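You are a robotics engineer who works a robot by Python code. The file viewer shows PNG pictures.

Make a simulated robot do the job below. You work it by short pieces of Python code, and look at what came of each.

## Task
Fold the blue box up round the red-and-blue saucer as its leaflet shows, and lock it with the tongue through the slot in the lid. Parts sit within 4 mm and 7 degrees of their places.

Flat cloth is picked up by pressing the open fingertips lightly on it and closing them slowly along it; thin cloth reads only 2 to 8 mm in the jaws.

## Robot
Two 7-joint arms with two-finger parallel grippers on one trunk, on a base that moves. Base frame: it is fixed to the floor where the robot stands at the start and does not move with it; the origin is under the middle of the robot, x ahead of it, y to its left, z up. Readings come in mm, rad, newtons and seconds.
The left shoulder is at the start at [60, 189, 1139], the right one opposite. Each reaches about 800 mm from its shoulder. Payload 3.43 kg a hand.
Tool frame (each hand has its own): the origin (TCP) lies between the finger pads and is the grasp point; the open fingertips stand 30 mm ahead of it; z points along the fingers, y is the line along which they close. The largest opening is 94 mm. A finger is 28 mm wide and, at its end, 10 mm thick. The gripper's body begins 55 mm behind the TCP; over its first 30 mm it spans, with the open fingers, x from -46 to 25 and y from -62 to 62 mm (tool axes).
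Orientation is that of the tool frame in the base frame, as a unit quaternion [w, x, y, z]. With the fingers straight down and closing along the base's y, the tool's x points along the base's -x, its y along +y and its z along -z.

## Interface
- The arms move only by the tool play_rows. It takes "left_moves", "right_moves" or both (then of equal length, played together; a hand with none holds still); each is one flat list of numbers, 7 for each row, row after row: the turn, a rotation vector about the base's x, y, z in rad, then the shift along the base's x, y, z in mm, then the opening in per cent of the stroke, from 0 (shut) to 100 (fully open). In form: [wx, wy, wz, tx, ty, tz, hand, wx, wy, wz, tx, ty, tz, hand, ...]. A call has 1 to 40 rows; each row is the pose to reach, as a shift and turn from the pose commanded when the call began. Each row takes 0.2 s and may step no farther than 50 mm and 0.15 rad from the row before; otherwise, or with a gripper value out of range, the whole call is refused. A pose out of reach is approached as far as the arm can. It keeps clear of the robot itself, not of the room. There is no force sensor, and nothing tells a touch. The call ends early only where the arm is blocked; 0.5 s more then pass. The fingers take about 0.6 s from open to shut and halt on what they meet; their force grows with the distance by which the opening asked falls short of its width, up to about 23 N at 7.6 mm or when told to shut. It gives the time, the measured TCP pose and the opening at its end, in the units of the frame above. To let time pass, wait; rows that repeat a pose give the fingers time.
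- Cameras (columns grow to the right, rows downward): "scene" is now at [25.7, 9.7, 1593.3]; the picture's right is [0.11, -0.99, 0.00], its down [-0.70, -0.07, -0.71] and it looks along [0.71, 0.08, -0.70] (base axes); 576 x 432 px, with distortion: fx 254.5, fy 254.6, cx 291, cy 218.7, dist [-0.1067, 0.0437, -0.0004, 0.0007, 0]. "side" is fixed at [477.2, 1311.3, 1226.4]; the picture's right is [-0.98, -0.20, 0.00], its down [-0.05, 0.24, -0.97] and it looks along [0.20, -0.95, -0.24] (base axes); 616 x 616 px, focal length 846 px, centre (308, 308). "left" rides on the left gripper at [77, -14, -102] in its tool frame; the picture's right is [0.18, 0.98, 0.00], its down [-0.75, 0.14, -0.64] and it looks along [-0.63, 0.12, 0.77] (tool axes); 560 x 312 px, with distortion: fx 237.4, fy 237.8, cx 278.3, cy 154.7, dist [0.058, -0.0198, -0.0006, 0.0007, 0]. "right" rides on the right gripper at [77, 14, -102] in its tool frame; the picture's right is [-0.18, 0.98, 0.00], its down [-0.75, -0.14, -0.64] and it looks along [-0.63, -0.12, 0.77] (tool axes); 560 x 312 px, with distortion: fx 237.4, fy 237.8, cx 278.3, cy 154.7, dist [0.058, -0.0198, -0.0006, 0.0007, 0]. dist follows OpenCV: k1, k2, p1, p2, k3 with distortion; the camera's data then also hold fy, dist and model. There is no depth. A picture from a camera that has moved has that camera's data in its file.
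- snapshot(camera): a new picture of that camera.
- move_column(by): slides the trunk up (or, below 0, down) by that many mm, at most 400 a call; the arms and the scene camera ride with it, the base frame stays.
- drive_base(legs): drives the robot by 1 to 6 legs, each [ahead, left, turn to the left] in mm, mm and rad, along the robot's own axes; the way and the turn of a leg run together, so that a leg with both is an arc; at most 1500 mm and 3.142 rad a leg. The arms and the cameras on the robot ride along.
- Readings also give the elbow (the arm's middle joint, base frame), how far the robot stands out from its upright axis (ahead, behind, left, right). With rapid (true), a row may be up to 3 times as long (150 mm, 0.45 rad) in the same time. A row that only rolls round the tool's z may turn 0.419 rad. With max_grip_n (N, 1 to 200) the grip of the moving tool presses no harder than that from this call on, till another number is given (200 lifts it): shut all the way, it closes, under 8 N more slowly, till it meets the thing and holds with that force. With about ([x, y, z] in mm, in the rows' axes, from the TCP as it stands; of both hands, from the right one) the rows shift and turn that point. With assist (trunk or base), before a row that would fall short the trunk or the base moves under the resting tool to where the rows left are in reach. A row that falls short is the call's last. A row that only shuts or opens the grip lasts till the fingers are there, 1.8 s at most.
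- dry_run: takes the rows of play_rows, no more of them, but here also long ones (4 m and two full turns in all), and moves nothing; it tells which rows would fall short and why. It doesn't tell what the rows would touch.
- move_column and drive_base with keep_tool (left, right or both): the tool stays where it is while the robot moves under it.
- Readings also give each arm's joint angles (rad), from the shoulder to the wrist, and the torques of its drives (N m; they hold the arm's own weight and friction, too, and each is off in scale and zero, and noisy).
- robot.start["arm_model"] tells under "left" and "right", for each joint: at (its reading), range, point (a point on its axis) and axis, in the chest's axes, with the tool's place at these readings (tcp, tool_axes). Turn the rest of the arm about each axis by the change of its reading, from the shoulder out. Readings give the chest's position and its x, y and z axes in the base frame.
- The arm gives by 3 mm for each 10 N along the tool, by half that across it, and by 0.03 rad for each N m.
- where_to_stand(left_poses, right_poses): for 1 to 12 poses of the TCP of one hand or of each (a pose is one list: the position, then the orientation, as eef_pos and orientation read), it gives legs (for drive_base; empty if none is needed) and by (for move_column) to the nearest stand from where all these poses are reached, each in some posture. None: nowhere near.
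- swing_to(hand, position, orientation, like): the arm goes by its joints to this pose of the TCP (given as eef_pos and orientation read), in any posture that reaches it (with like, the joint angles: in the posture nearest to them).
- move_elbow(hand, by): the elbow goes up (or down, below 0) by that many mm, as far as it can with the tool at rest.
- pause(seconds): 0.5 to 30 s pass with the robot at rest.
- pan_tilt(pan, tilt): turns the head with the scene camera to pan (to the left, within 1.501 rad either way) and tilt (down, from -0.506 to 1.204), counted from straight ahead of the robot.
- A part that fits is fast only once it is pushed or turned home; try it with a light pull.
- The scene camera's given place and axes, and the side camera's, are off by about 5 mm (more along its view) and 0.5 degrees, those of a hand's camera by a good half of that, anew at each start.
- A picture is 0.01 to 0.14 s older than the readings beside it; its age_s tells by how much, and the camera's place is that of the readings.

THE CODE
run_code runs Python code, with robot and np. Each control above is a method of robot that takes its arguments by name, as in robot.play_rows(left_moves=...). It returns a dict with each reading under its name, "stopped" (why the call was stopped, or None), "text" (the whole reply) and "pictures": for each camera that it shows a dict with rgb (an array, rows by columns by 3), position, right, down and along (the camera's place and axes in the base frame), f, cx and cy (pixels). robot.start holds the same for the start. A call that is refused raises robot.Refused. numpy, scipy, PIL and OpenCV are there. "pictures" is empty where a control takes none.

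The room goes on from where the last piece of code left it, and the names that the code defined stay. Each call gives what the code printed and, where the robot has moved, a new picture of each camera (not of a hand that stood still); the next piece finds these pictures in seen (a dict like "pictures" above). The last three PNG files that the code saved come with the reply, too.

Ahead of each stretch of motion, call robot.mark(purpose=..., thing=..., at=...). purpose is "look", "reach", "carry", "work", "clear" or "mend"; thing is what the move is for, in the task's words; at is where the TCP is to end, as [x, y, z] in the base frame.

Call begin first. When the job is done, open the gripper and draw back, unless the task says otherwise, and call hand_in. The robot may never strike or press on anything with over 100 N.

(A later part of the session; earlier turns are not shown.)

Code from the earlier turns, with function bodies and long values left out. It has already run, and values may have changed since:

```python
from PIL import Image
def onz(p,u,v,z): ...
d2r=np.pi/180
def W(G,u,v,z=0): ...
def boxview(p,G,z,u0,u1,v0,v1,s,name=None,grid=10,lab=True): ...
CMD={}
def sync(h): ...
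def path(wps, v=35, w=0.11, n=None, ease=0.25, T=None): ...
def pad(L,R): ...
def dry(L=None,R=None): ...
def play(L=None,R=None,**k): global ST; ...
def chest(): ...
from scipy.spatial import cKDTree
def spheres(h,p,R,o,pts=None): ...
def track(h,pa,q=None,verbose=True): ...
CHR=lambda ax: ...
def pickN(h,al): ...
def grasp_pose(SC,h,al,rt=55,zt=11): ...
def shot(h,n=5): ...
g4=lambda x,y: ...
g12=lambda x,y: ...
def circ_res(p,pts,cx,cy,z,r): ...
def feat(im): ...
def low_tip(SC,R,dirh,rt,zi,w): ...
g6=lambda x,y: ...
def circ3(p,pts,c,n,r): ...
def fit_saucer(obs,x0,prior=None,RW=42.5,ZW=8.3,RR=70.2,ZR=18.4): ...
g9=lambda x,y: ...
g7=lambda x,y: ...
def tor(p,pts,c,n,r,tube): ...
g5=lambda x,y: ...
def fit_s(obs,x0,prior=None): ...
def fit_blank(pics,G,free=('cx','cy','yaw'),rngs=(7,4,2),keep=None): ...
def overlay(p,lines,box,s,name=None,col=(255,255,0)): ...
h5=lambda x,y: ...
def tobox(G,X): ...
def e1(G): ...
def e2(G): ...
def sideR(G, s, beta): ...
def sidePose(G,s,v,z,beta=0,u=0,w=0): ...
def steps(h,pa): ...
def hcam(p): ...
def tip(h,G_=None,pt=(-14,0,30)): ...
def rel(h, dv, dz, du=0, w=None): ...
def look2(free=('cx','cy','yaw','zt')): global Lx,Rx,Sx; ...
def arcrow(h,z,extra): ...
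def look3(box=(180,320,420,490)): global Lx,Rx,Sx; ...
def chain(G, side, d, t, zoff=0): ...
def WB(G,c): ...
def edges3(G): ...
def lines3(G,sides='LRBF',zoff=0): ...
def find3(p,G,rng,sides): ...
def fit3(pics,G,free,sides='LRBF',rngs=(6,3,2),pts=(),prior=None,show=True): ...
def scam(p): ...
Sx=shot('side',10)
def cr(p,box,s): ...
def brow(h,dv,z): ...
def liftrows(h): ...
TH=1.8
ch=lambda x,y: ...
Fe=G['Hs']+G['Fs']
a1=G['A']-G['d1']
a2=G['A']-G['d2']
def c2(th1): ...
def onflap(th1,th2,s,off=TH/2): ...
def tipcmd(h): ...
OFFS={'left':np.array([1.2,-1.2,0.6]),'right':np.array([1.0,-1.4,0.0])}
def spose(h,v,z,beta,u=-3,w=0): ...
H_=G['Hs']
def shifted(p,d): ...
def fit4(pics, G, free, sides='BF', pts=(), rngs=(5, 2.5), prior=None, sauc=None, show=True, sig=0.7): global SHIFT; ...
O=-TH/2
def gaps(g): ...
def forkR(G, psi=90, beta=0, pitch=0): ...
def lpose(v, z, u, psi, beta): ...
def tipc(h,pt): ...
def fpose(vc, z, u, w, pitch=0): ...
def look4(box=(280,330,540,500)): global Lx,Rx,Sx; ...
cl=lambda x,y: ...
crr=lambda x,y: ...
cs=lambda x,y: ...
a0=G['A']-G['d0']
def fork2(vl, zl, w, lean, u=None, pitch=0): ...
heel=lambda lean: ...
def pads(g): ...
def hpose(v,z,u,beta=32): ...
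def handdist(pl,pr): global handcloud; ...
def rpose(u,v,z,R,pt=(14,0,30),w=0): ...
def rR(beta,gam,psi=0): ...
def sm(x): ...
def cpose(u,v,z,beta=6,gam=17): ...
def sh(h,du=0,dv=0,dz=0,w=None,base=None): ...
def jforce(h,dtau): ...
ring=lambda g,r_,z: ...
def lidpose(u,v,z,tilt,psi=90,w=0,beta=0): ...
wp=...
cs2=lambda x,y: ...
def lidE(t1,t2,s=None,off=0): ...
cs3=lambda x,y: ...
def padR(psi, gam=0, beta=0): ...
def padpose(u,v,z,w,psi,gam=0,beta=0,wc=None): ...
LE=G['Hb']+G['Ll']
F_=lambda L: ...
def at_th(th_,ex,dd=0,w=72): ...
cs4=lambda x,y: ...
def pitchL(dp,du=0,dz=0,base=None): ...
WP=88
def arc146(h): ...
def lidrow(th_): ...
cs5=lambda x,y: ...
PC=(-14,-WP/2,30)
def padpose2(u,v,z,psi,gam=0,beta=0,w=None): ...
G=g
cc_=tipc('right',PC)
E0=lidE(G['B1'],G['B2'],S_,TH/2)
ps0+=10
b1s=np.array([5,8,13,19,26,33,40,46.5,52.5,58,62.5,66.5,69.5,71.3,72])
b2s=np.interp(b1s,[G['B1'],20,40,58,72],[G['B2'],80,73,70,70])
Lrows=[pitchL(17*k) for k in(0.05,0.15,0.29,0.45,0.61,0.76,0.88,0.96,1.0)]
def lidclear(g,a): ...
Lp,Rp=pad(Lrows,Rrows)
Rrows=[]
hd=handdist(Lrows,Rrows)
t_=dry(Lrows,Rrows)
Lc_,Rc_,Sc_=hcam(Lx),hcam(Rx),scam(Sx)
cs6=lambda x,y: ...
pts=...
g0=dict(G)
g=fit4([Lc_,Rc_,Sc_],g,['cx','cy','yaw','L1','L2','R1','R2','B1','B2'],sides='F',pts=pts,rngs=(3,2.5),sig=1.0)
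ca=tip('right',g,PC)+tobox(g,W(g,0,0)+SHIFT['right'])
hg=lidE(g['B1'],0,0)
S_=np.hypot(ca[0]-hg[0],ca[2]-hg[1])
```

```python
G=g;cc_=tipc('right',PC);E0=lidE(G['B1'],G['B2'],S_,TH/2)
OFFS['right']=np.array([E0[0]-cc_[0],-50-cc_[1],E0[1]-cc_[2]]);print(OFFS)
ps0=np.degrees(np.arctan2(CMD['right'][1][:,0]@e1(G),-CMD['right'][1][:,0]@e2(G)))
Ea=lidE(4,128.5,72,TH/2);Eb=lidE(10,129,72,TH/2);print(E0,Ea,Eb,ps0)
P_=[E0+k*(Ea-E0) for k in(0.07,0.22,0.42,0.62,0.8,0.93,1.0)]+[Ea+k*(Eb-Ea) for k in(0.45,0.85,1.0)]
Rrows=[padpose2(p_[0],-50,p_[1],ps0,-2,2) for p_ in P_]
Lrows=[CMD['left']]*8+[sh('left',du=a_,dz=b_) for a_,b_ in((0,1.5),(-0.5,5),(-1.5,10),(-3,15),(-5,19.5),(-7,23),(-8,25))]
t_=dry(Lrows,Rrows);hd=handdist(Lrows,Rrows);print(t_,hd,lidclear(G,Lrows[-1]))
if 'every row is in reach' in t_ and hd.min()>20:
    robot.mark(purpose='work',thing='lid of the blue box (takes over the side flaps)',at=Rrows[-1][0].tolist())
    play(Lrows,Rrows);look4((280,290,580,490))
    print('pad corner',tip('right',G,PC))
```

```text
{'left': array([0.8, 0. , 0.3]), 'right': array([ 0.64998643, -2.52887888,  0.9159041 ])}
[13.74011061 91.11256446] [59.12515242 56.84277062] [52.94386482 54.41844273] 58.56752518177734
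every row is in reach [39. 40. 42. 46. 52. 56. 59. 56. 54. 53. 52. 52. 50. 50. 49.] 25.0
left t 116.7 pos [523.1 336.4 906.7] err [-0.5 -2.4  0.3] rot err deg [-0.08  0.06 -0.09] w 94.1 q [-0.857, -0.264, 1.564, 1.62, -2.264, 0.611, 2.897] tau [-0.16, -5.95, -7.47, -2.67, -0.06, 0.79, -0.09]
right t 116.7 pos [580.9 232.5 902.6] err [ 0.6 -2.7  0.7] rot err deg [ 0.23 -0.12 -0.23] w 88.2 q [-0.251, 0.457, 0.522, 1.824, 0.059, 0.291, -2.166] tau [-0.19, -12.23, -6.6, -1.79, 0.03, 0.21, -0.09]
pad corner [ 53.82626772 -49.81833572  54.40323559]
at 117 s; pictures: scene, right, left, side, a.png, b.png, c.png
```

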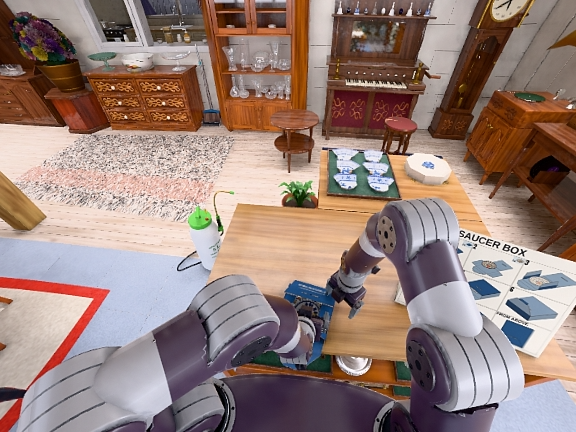

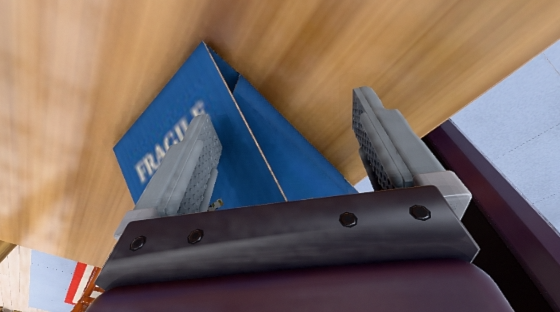

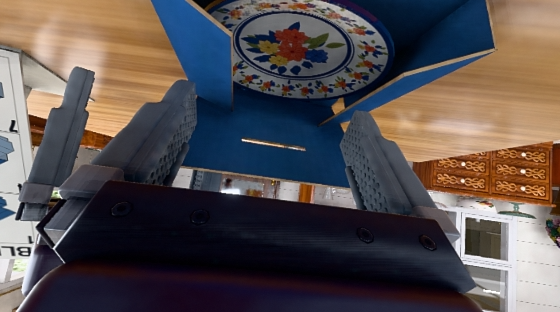

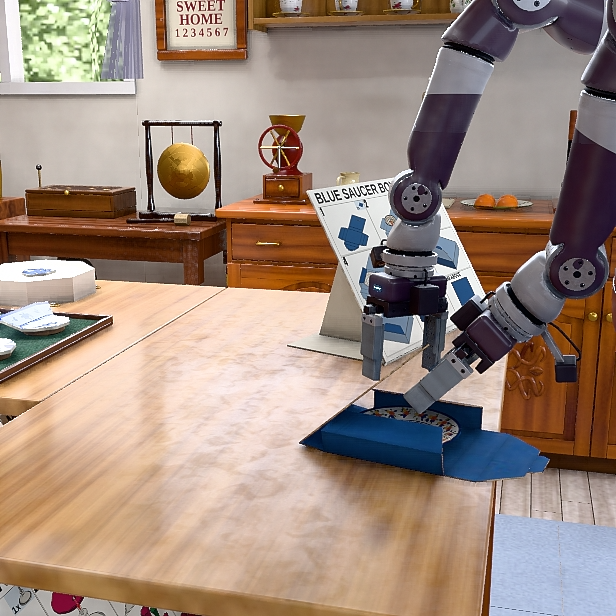

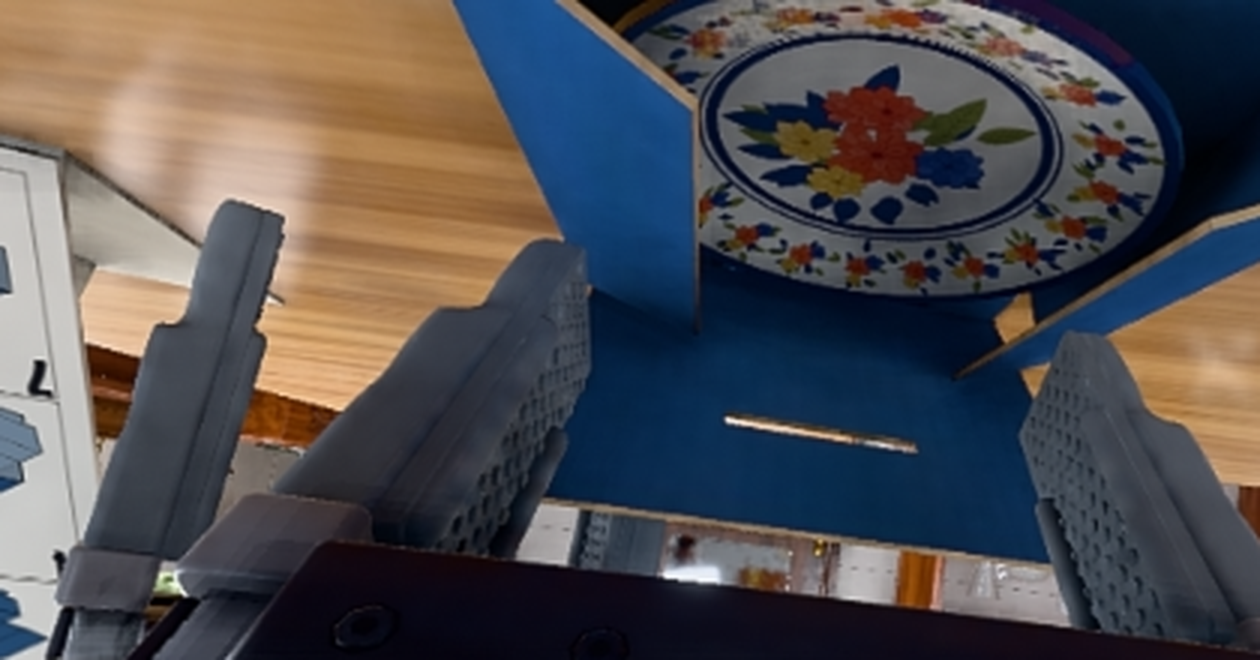

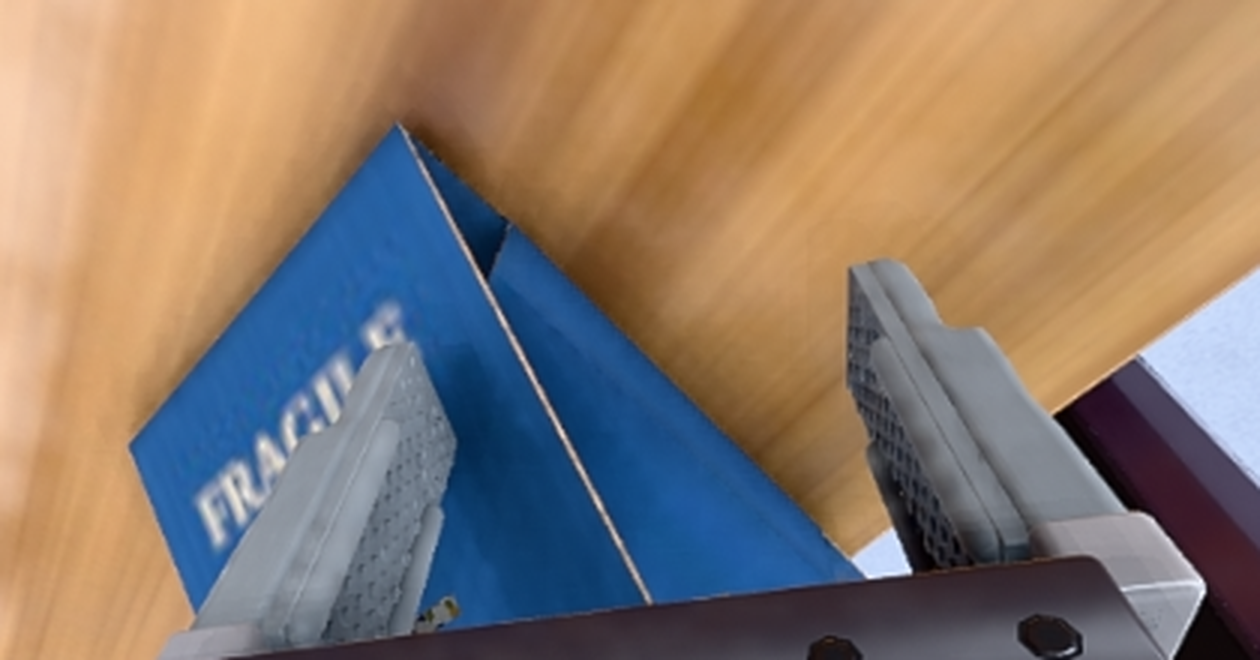

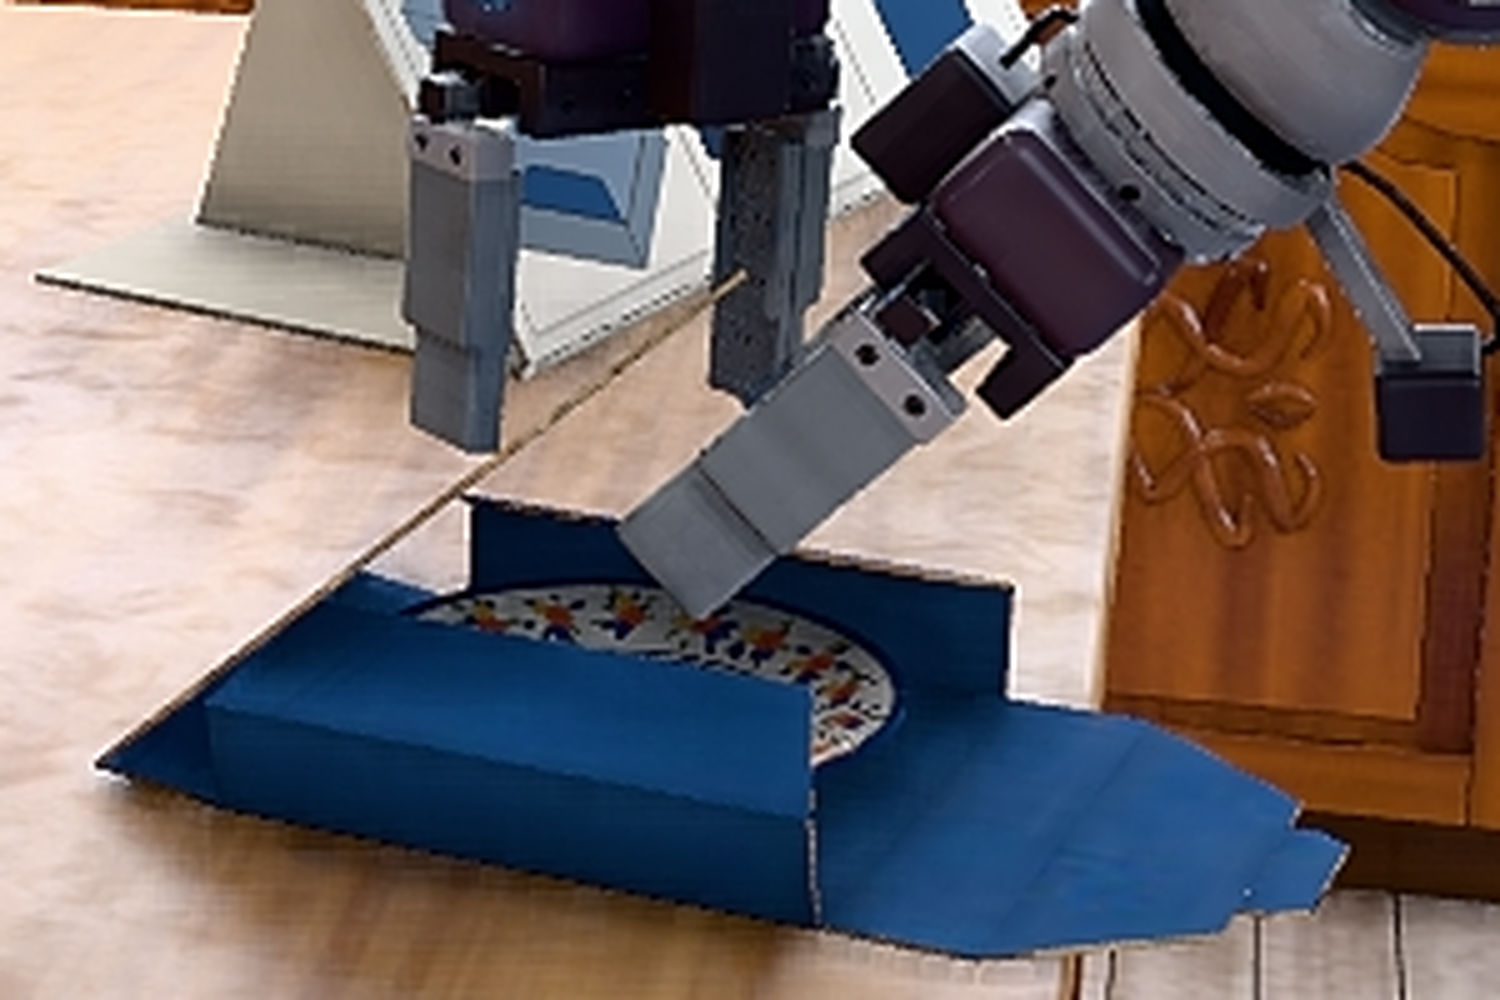

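```python
robot.mark(purpose='reach',thing='front of the blue box (back the base off for room)',at=[404,301,907])
ST=robot.drive_base(legs=[[-127,-67,0.096]],keep_tool='right')
print(ST['text'])
print('pad corner',tip('right',G,PC))
look4((280,290,580,490))
```

```text
time: 120.2
left_eef_pos: [397.7, 301.3, 907.6]
left_orientation: [0.374, 0.054, 0.926, -0.023]
left_gripper_width: 94.1
left_joint angles: [-0.855, -0.265, 1.564, 1.621, -2.265, 0.611, 2.899]
left_joint torques: [-0.4, -6.09, -7.65, -2.88, -0.13, 0.81, -0.02]
left_elbow: [189.5, 384.8, 1310.9]
right_eef_pos: [580.9, 231.5, 901.2]
right_orientation: [-0.021, 0.916, -0.4, 0.012]
right_gripper_width: 88.3
right_joint angles: [-0.236, 0.792, 0.323, 1.36, 0.028, 0.618, -2.054]
right_joint torques: [0.31, -16.84, -8.56, -3.26, -0.01, 0.18, -0.01]
right_elbow: [385.8, 170.2, 1300.1]
trunk travel left (down, up): [-721.0, 269.0]
robot x, y, heading: [56.7, 280.4, 0.053]
stands out: [577.0, 264.0, 296.0, 268.0]
chest position: [57.7, 280.1, 1148.6]
chest axes: [[0.9987, 0.0506, -0.0011], [-0.0506, 0.9987, 0.0004], [0.0012, -0.0003, 1.0]]
head pan, tilt: [0.106, 0.773]
pad corner [ 54.11328086 -50.86557355  52.87843816]
at 120 s; pictures: scene, left, side, a.png, b.png, c.png
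```

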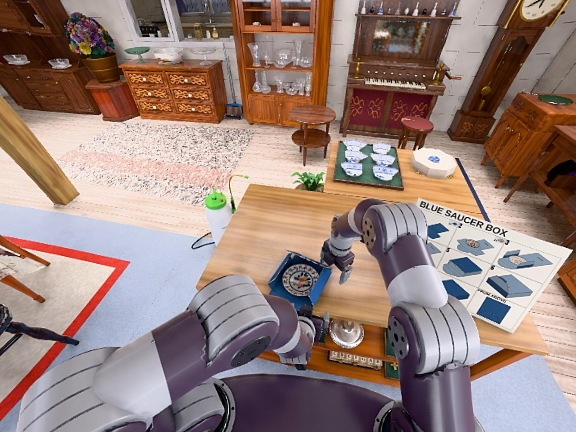

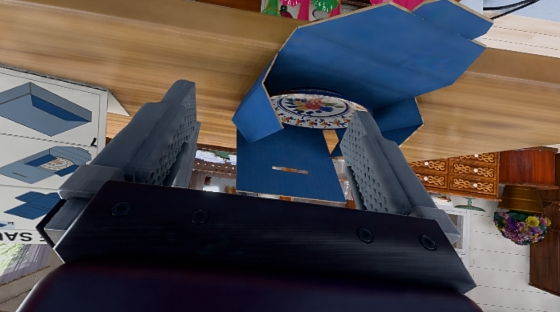

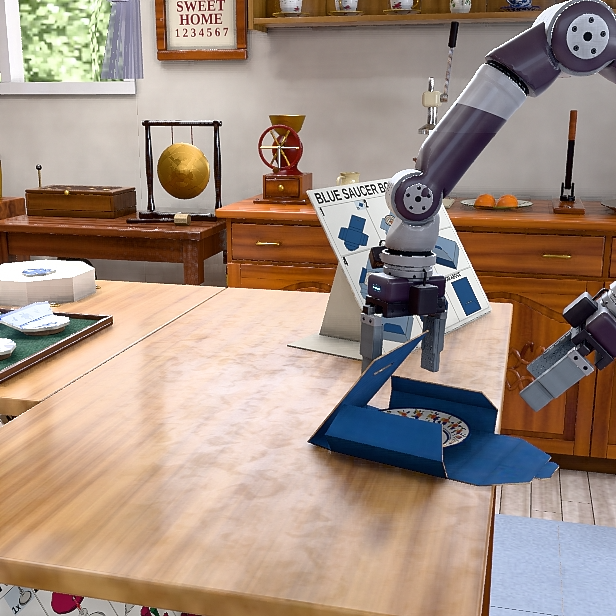

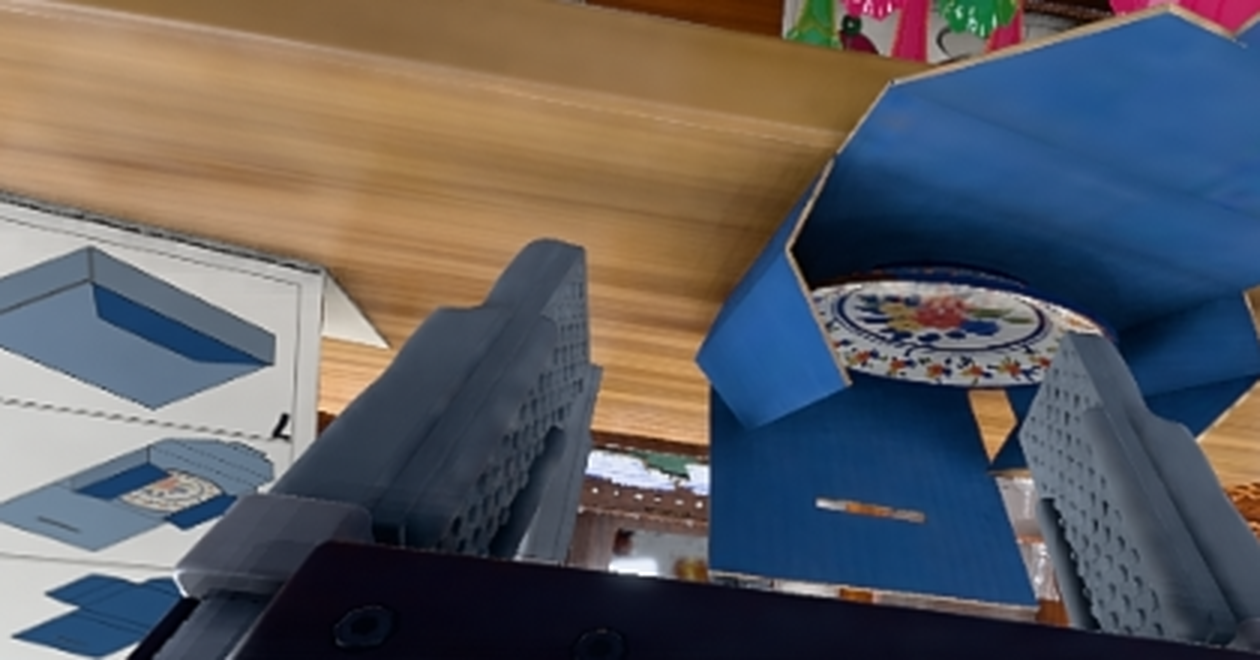

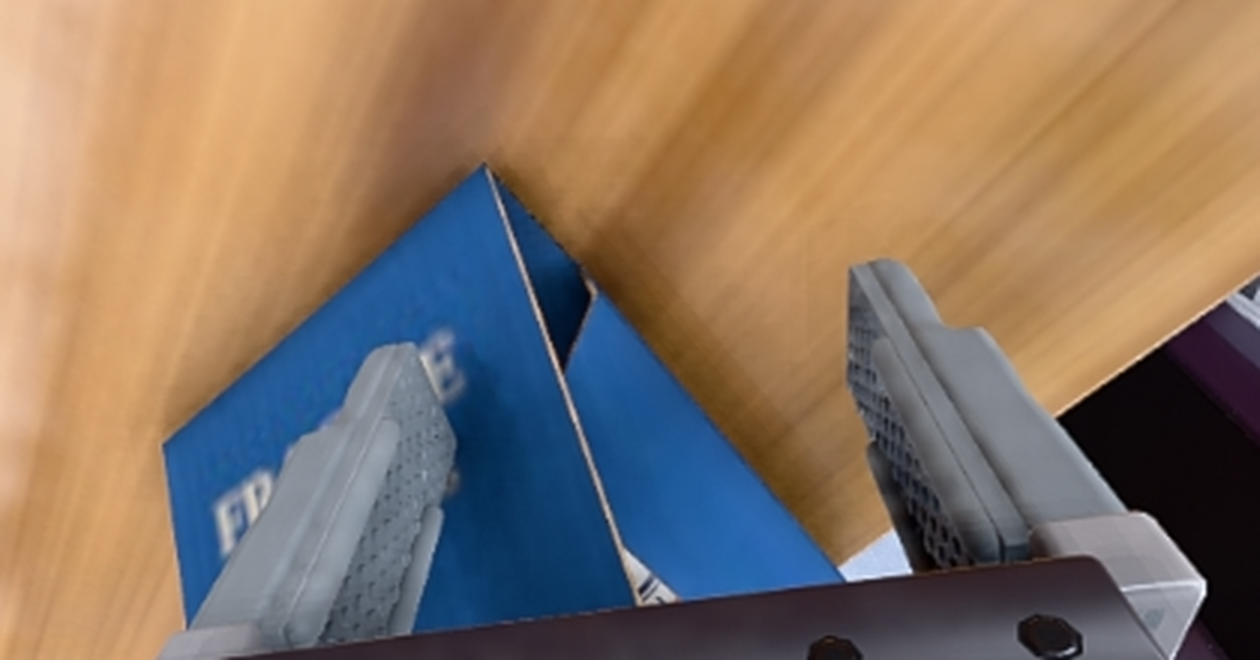

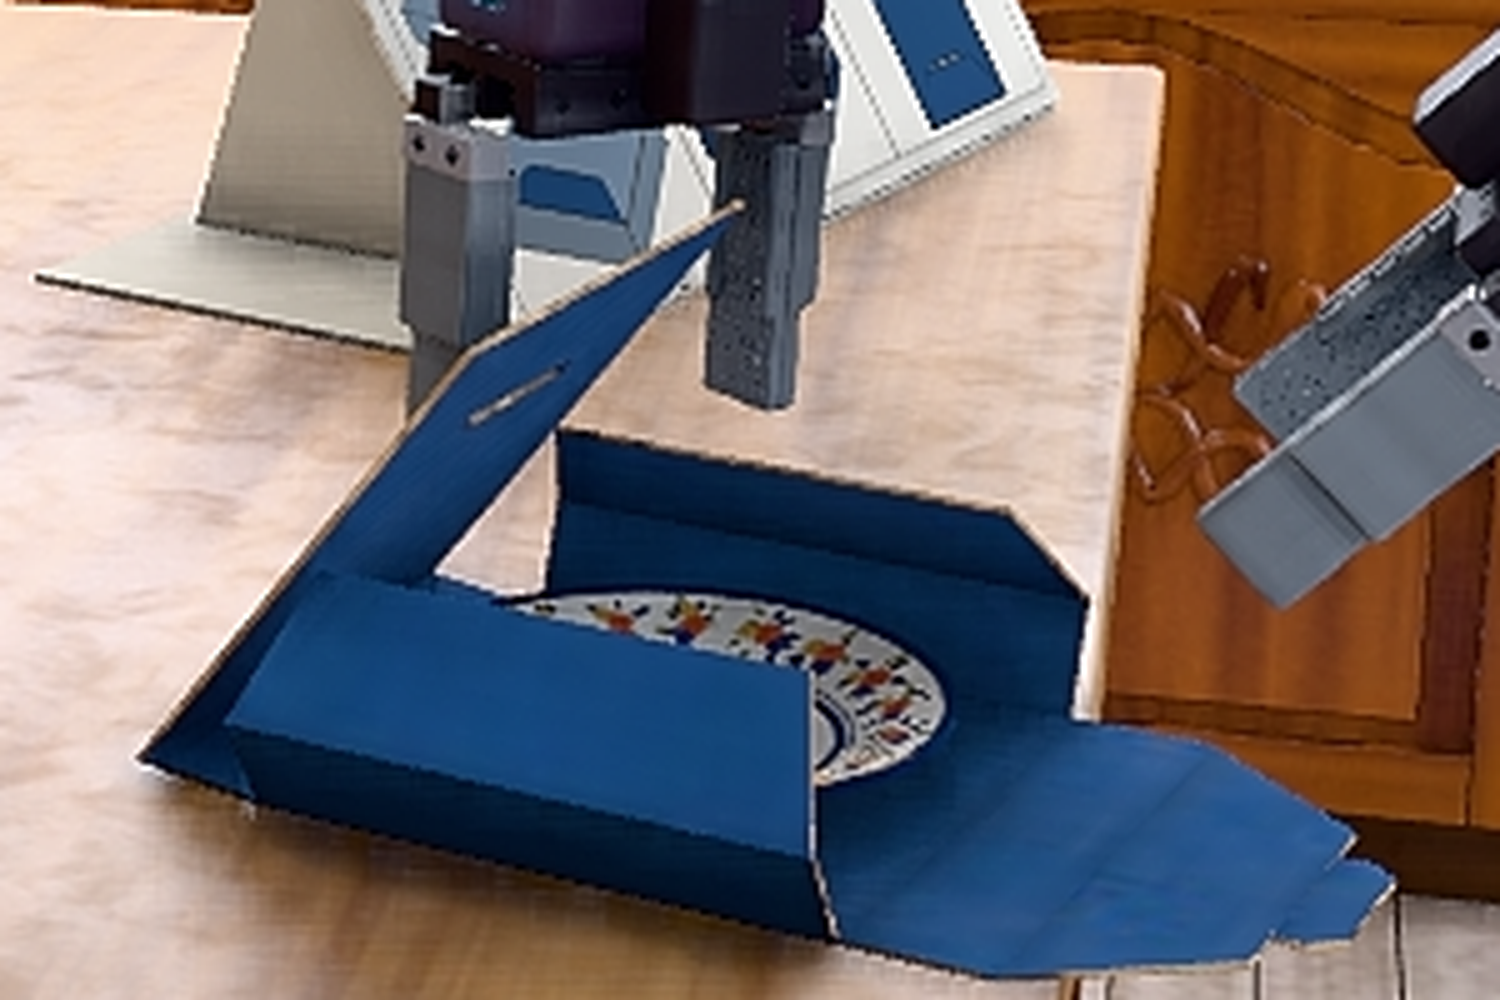

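```python
Lc_,Rc_,Sc_=hcam(Lx),hcam(Rx),scam(Sx)
pts=[(Lc_,'R',(Fe,-a2),cl(849,383)),(Lc_,'R',(H_,-a1),cl(790,250)),(Lc_,'R',(0,-a0),cl(835,155)),(Lc_,'R',(Fe,a2,O),cl(748,430)),(Lc_,'R',(H_,a1,O),cl(696,358)),(Lc_,'L',(Fe,a2),cl(990,469)),(Lc_,'L',(0,-a0),cl(1247,291)),(Lc_,'F',(G['Hf'],-G['Wf']),cl(891,83)),(Lc_,'B',(LE,-G['Wb']),cl(709,572)),(Lc_,'B',(LE,G['Wb']),cl(1035,606)),
(Rc_,'B',(G['Hb'],G['Wb'],O),crr(163,444)),(Rc_,'B',(G['Hb'],-G['Wb']),crr(486,163)),(Rc_,'R',(H_,a1),crr(593,290)),
(Sc_,'L',(H_,a1,O),cs6(224,721)),(Sc_,'L',(H_,-a1),cs6(812,861)),(Sc_,'L',(0,-a0),cs6(838,939)),(Sc_,'L',(Fe,-a2),cs6(810,672)),(Sc_,'L',(Fe,a2,O),cs6(318,568)),(Sc_,'R',(Fe,a2),cs6(558,428)),(Sc_,'R',(Fe,-a2),cs6(1008,509)),(Sc_,'R',(H_,-a1),cs6(1087,599)),(Sc_,'B',(G['Hb'],G['Wb']),cs6(137,760)),(Sc_,'B',(LE,G['Wb']),cs6(470,352)),(Sc_,'B',(LE,-G['Wb']),cs6(742,204))]
sa=[(Lc_,np.array([cl(*a) for a in[(815,283),(880,266),(950,262),(1030,278),(1100,318),(870,377),(950,389),(1030,388)]])),(Sc_,np.array([cs6(*a) for a in[(530,599),(640,590),(760,600),(880,640),(950,700),(925,750),(850,783)]]))]
g0=dict(G);sft=-15*e1(G);g0.update(cx=G['cx']+sft[0],cy=G['cy']+sft[1],yaw=G['yaw']-0.07,B1=6,B2=118,L1=60,L2=72,R1=70,R2=68)
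g=fit4([Lc_,Rc_,Sc_],g0,['cx','cy','yaw','L1','L2','R1','R2','B1','B2'],sides='',pts=pts,rngs=(5,),sig=1.0,show=False)
g=fit4([Lc_,Rc_,Sc_],g,['cx','cy','yaw','L1','L2','R1','R2','B1','B2'],sides='F',pts=pts,sauc=sa,rngs=(3,2.5),sig=1.0)
print('moved',tobox(G,W(g,0,0,0)).round(1),(g['yaw']-G['yaw'])/d2r,'edge',np.round(chain(g,'B',178.2,0),1))
print('flap edges',np.round(chain(g,'L',Fe,0,O),1),np.round(chain(g,'R',Fe,0,O),1))
ca=tip('right',g,PC)+tobox(g,W(g,0,0)+SHIFT['right']);hg=lidE(g['B1'],0,0);S_=np.hypot(ca[0]-hg[0],ca[2]-hg[1]);print('corner',ca,'s',S_,lidE(g['B1'],g['B2'],S_,TH/2))
ph=(g['B1']+g['B2'])*d2r;print('lid over u=61:',hg[1]+(hg[0]-61)*-np.tan(ph))
overlay(Sc_,lines3(g),(280,310,580,490),4.5,'c.png');overlay(shifted(Lc_,SHIFT['left']),lines3(g),(200,0,500,220),4,'a.png')
```

```text
cx=553.7±0.3 cy=338.5±0.6 yaw=-0.3457±0.002 L1=57.6±1.0 L2=69.8±1.5 R1=69.7±0.7 R2=62.8±1.0 B1=5.5±0.8 B2=121.4±0.7 su=-0.9±0.9 sv=1.1±1.6 [45, 0, 45] rms 0.83 shifts [-1.4 -1.   0.4 -0.1  0.5  0.8  0.1  0.   0.1]
point residuals [(0.4, 0.5), (-0.7, -0.0), (1.2, 1.9), (0.5, 0.1), (-0.1, -0.2), (-1.0, 0.9), (-1.5, -0.2), (1.2, 0.8), (0.6, -0.8), (1.4, 0.5), (0.1, -0.0), (-1.4, -0.3), (0.8, 0.6), (-0.3, 0.7), (-0.9, -0.8), (-0.7, -0.0), (-0.8, 0.0), (0.3, 0.3), (-0.1, -0.4), (0.1, -0.1), (0.0, -0.2), (-0.2, -0.4), (-0.5, 0.1), (-0.3, -0.4)]
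moved [-12.5  -0.6   0. ] -4.5872876848227735 edge [ 19.4   0.  120.7]
flap edges [ 0.  67.2 58.6] [  0.  -58.7  59.2]
corner [ 70.23910572 -44.36783184  53.71895127] s 61.85064306951909 [70.5988373 53.9912811]
lid over u=61: 65.26808174750816
at 120 s; pictures: c.png, a.png
```

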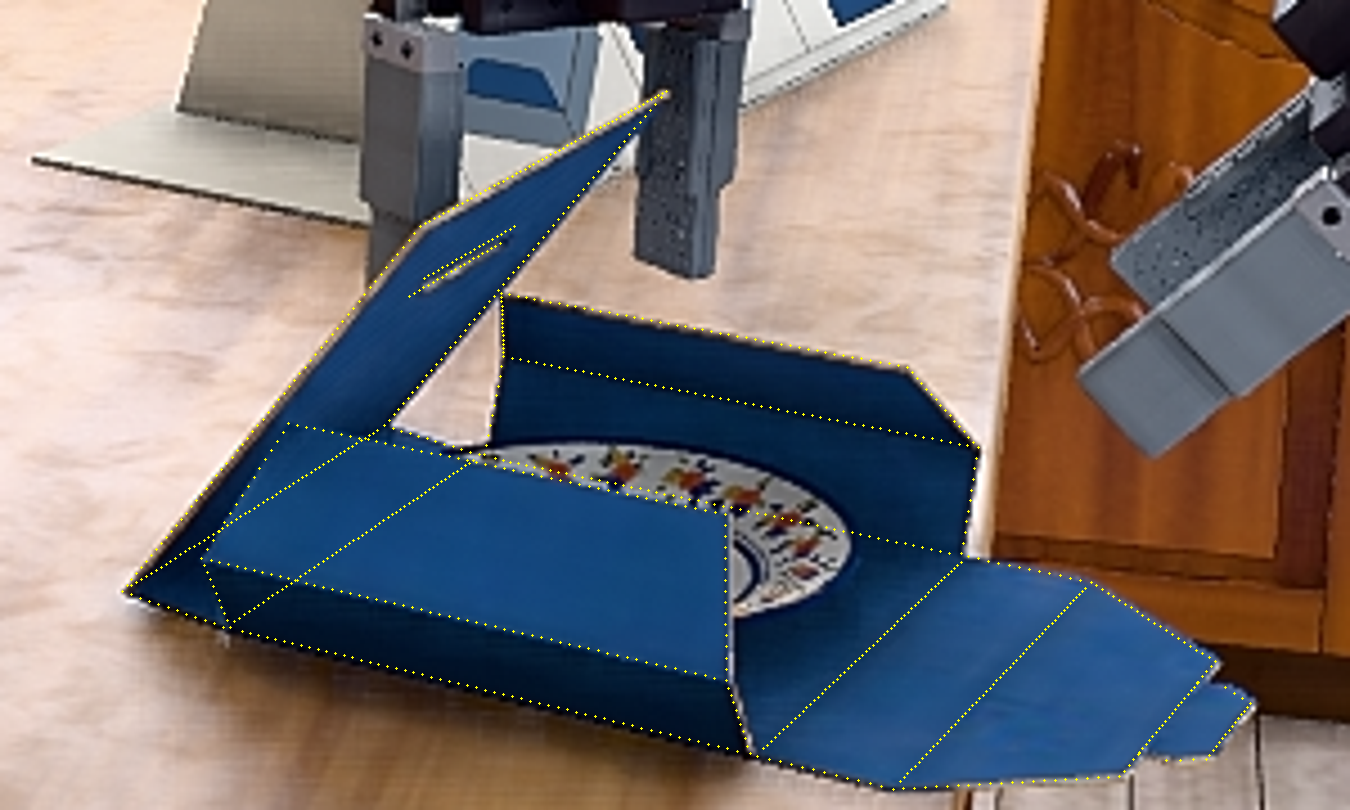

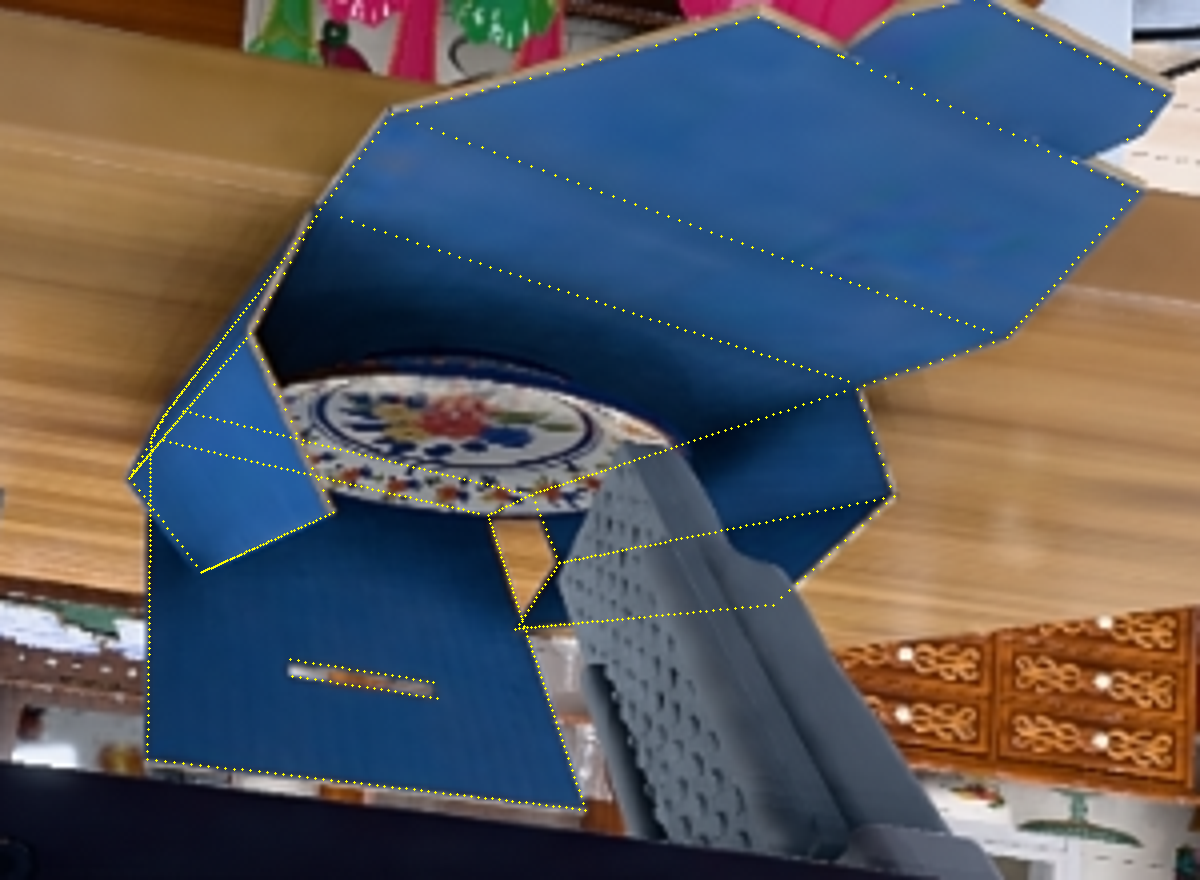

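```python
G=g;sync('left');sync('right');CMD['right']=(CMD['right'][0],CMD['right'][1],WP)
Ls_=shifted(Lc_,SHIFT['left'])
print('table edge',[onz(Ls_,np.array(cl(*a)),820.4).round(1) for a in[(300,42),(560,92),(830,141)]])
print('left tip',tip('left',G,(0,0,30)))
OFFS['left']=np.array([0,-1.5,0.4])
def fpose2(u,v,z,w,pitch=0,psi=90,beta=0,pt=(0,0,30)):
    R=forkR(G,psi,beta,pitch);o=OFFS['left'];return (W(G,u-o[0],v-o[1],z-o[2])-R@np.array(pt,float),R,w)
wp=[CMD['left'],fpose2(-122,-45,78,84,22,96),fpose2(-98,8,48,72,3,91),fpose2(-93,18,20,70),fpose2(-93,18,6,70)]
Lrows=path(wp,T=[5,5.5,2.2,1.6],n=17,ease=0.15)
print(steps('left',Lrows),handdist(Lrows,[CMD['right']]),[lidclear(G,a) for a in Lrows]);print(dry(Lrows));r=track('left',Lrows)
```

```text
Traceback (most recent call last):
  File "code108", line 3, in <module>
    print('table edge',[onz(Ls_,np.array(cl(*a)),820.4).round(1) for a in[(300,42),(560,92),(830,141)]])
                        ~~~^^^^^^^^^^^^^^^^^^^^^^^^^^^^
TypeError: onz() missing 1 required positional argument: 'z'
at 120 s; pictures: none, as the robot has not moved
```

```python
print('table edge',[np.round(onz(Ls_,*cl(*a),820.4),1) for a in[(300,42),(560,92),(830,141)]])
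print('left tip',tip('left',G,(0,0,30)))
OFFS['left']=np.array([0,-1.5,0.4])
def fpose2(u,v,z,w,pitch=0,psi=90,beta=0,pt=(0,0,30)):
    R=forkR(G,psi,beta,pitch);o=OFFS['left'];return (W(G,u-o[0],v-o[1],z-o[2])-R@np.array(pt,float),R,w)
wp=[CMD['left'],fpose2(-122,-45,78,84,22,96),fpose2(-98,8,48,72,3,91),fpose2(-93,18,20,70),fpose2(-93,18,6,70)]
Lrows=path(wp,T=[5,5.5,2.2,1.6],n=17,ease=0.15)
print(steps('left',Lrows),handdist(Lrows,[CMD['right']]),[lidclear(G,a) for a in Lrows]);print(dry(Lrows));r=track('left',Lrows)
```

```text
table edge [array([442.7, 158.4, 820.4]), array([447.2, 220.7, 820.4]), array([451.8, 290.6, 820.4])]
left tip [-113.80891885  -83.19113171   65.61759118]
(np.float64(14.267288994032905), np.float64(0.07894486315144646)) [115. 118. 122. 126. 127. 126. 121. 116. 110. 104.  99.  95.  93.  91.
  91.  91.  91.] [np.float64(132.0), np.float64(131.0), np.float64(131.0), np.float64(130.0), np.float64(130.0), np.float64(130.0), np.float64(129.0), np.float64(127.0), np.float64(117.0), np.float64(103.0), np.float64(91.0), np.float64(81.0), np.float64(72.0), np.float64(67.0), np.float64(66.0), np.float64(66.0), np.float64(66.0)]
left hand would fall short: row 11, 12, 13, 14, 15, 16, 17 (row 11: joint 5 at its end (1 is at the shoulder); short by 13.0 mm and 0.052 rad; another posture of the arm reaches the last pose; with assist the robot looks for a place from which the rows are in reach)
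0 [-0.81 -0.29  1.55  1.65 -2.31  0.55  2.88] err 0.0 leaf 301 (16)
2 [-0.67 -0.31  1.44  1.72 -2.42  0.35  2.83] err 0.0 leaf 314 (16)
4 [-0.53 -0.25  1.31  1.73 -2.48  0.13  2.72] err 0.0 leaf 325 (16)
6 [-0.43 -0.05  1.06  1.8  -2.53 -0.    2.65] err 0.0 leaf 333 (16)
8 [-0.35  0.34  0.56  1.97 -2.82 -0.07  2.84] err 0.0 leaf 336 (16)
10 [-0.29  0.84 -0.21  2.27 -2.86 -0.15  2.79] err 6.0 leaf 336 (16)
12 [-0.25  0.92 -0.21  2.17 -2.86 -0.22  2.73] err 12.5 leaf 337 (16)
14 [-0.24  1.   -0.22  2.12 -2.86 -0.22  2.71] err 13.1 leaf 336 (16)
16 [-0.24  1.03 -0.21  2.11 -2.86 -0.2   2.72] err 12.3 leaf 336 (16)
16 [-0.24  1.03 -0.21  2.11 -2.86 -0.2   2.72] err 12.3 leaf 336 (16)
min leaf 301 max err 13.8
at 120 s; pictures: scene, side
```

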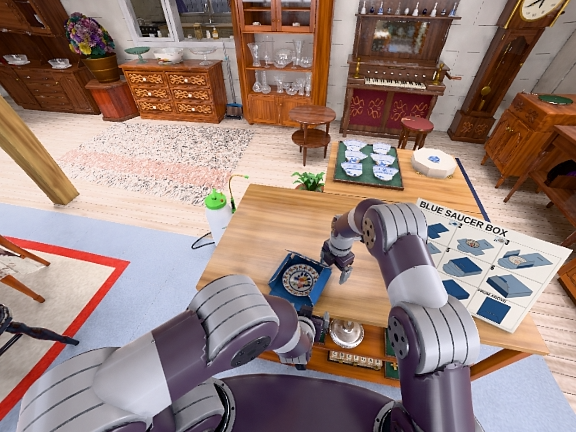

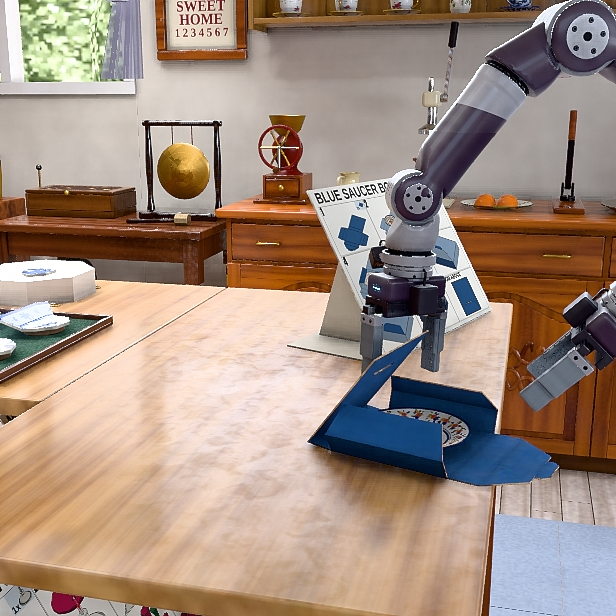

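```python
def topview(p,z,x0,x1,y0,y1,s):
    G0_=dict(cx=0,cy=0,yaw=0,zt=0);return boxview(p,G0_,z,x0,x1,y0,y1,s,None,grid=20)
Image.fromarray(np.vstack([topview(Sc_,820.4,400,500,100,700,2.2),topview(Ls_,820.4,400,500,100,700,2.2),topview(shifted(Rc_,SHIFT['right']),820.4,400,500,100,700,2.2)])).save('a.png')
wp=[CMD['left'],fpose2(-124,-58,76,86,25,97,-9),fpose2(-108,-18,62,76,5,93,-8),fpose2(-94,16,30,70,0,90,-1),fpose2(-93,20,6,70)]
Lrows=path(wp,T=[4.5,5,4,2.5],n=18,ease=0.15)
print(steps('left',Lrows),handdist(Lrows,[CMD['right']]));print(dry(Lrows));r=track('left',Lrows)
```

```text
(np.float64(14.84307588596826), np.float64(0.08335638891073706)) [114. 116. 119. 123. 126. 123. 114. 105.  96.  90.  88.  84.  83.  87.
  89.  91.  91.  92.]
every row is in reach
0 [-0.83 -0.27  1.53  1.64 -2.26  0.57  2.86] err 0.0 leaf 300 (16)
2 [-0.76 -0.22  1.38  1.72 -2.18  0.44  2.7 ] err 0.0 leaf 309 (16)
4 [-0.68 -0.07  1.12  1.83 -2.06  0.32  2.47] err 0.0 leaf 318 (16)
6 [-0.6   0.22  0.72  1.98 -1.85  0.23  2.16] err 0.0 leaf 324 (16)
8 [-0.52  0.62  0.1   2.2  -1.22  0.19  1.41] err 0.0 leaf 325 (16)
10 [-0.44  0.76 -0.07  2.18 -0.58  0.24  0.65] err 0.0 leaf 328 (16)
12 [-0.34  0.85 -0.1   2.1  -0.2   0.28  0.15] err 0.0 leaf 334 (16)
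14 [-0.28  0.91 -0.1   2.05 -0.04  0.28 -0.07] err 0.0 leaf 337 (16)
16 [-0.27  0.95 -0.09  2.02 -0.    0.26 -0.13] err 0.0 leaf 337 (16)
17 [-0.27  0.97 -0.09  2.01  0.    0.25 -0.13] err 0.0 leaf 337 (16)
min leaf 300 max err 0.0
at 120 s; pictures: scene, side, a.png
```

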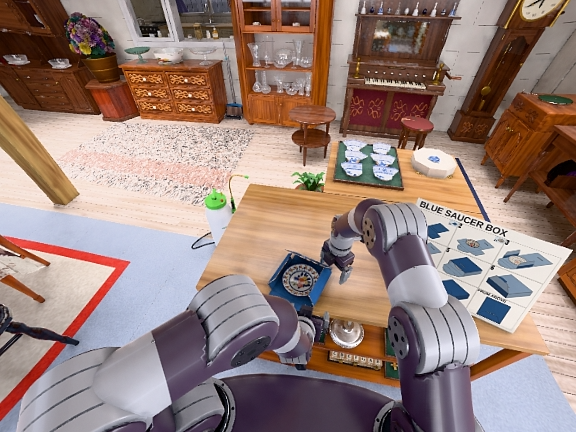

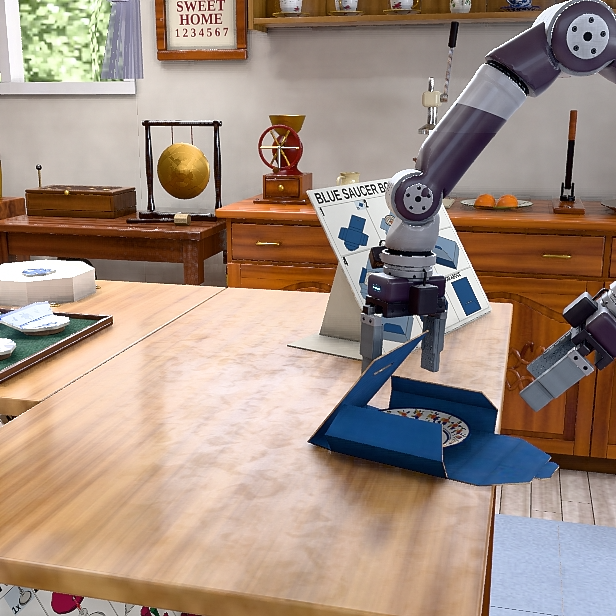

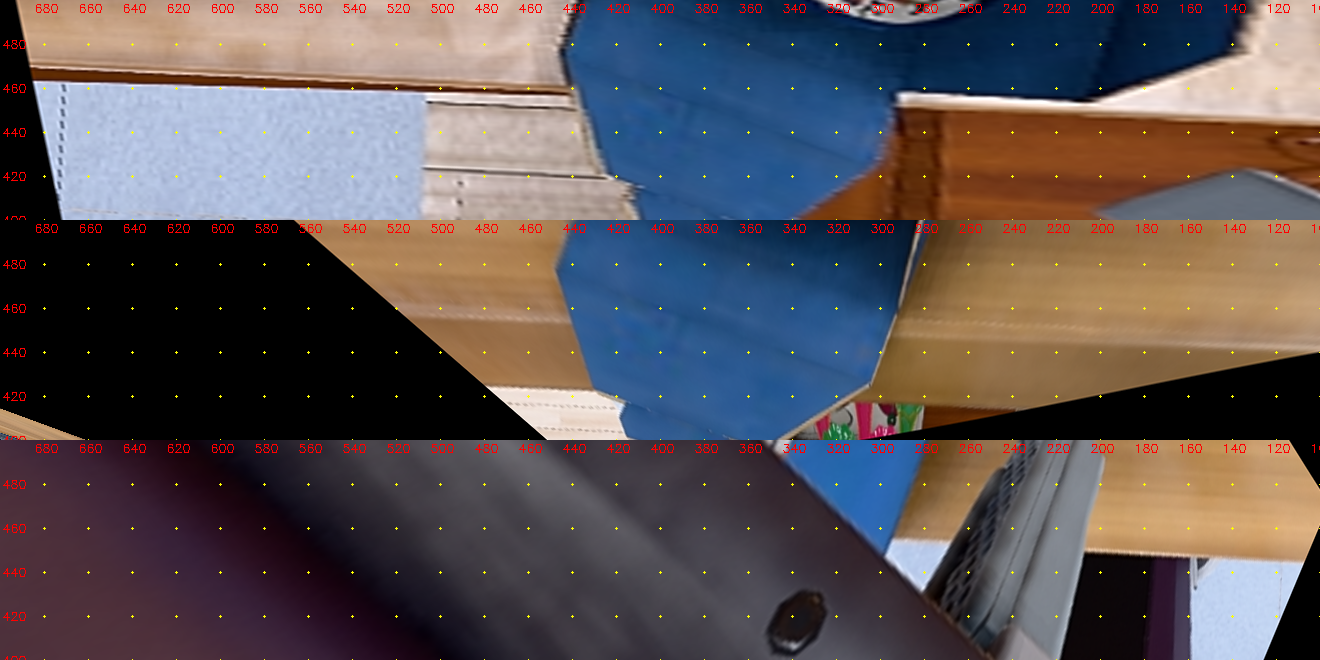

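```python
wp=[CMD['left'],fpose2(-124,-58,76,86,25,97,-9),fpose2(-108,-18,62,74,5,93,-8),fpose2(-95,19,30,64,0,90,-1),fpose2(-94,24,7,64)]
Lrows=path(wp,T=[4.5,5,4,2.5],n=17,ease=0.15)+[fpose2(-94,24,z_,64) for z_ in(3,0,-2.6)]
t_=dry(Lrows);print(t_)
if 'every row is in reach' in t_:
    robot.mark(purpose='reach',thing='front wall of the blue box (pin it)',at=Lrows[-1][0].tolist())
    play(Lrows);look4((280,290,580,490));print(tip('left',G,(0,0,30)))
```

```text
every row is in reach
left t 124.3 pos [473.7 396.4 851.8] err [-0.2  2.   4.4] rot err deg [-0.13 -0.09 -0.23] w 64.5 q [-0.258, 1.018, -0.166, 2.058, 0.0, 0.229, -0.141] tau [-0.42, -7.92, -3.55, -1.69, 0.2, -0.32, -0.1]
[-94.76948215  27.31697699   1.40011994]
at 124 s; pictures: scene, left, side, a.png, b.png, c.png
```

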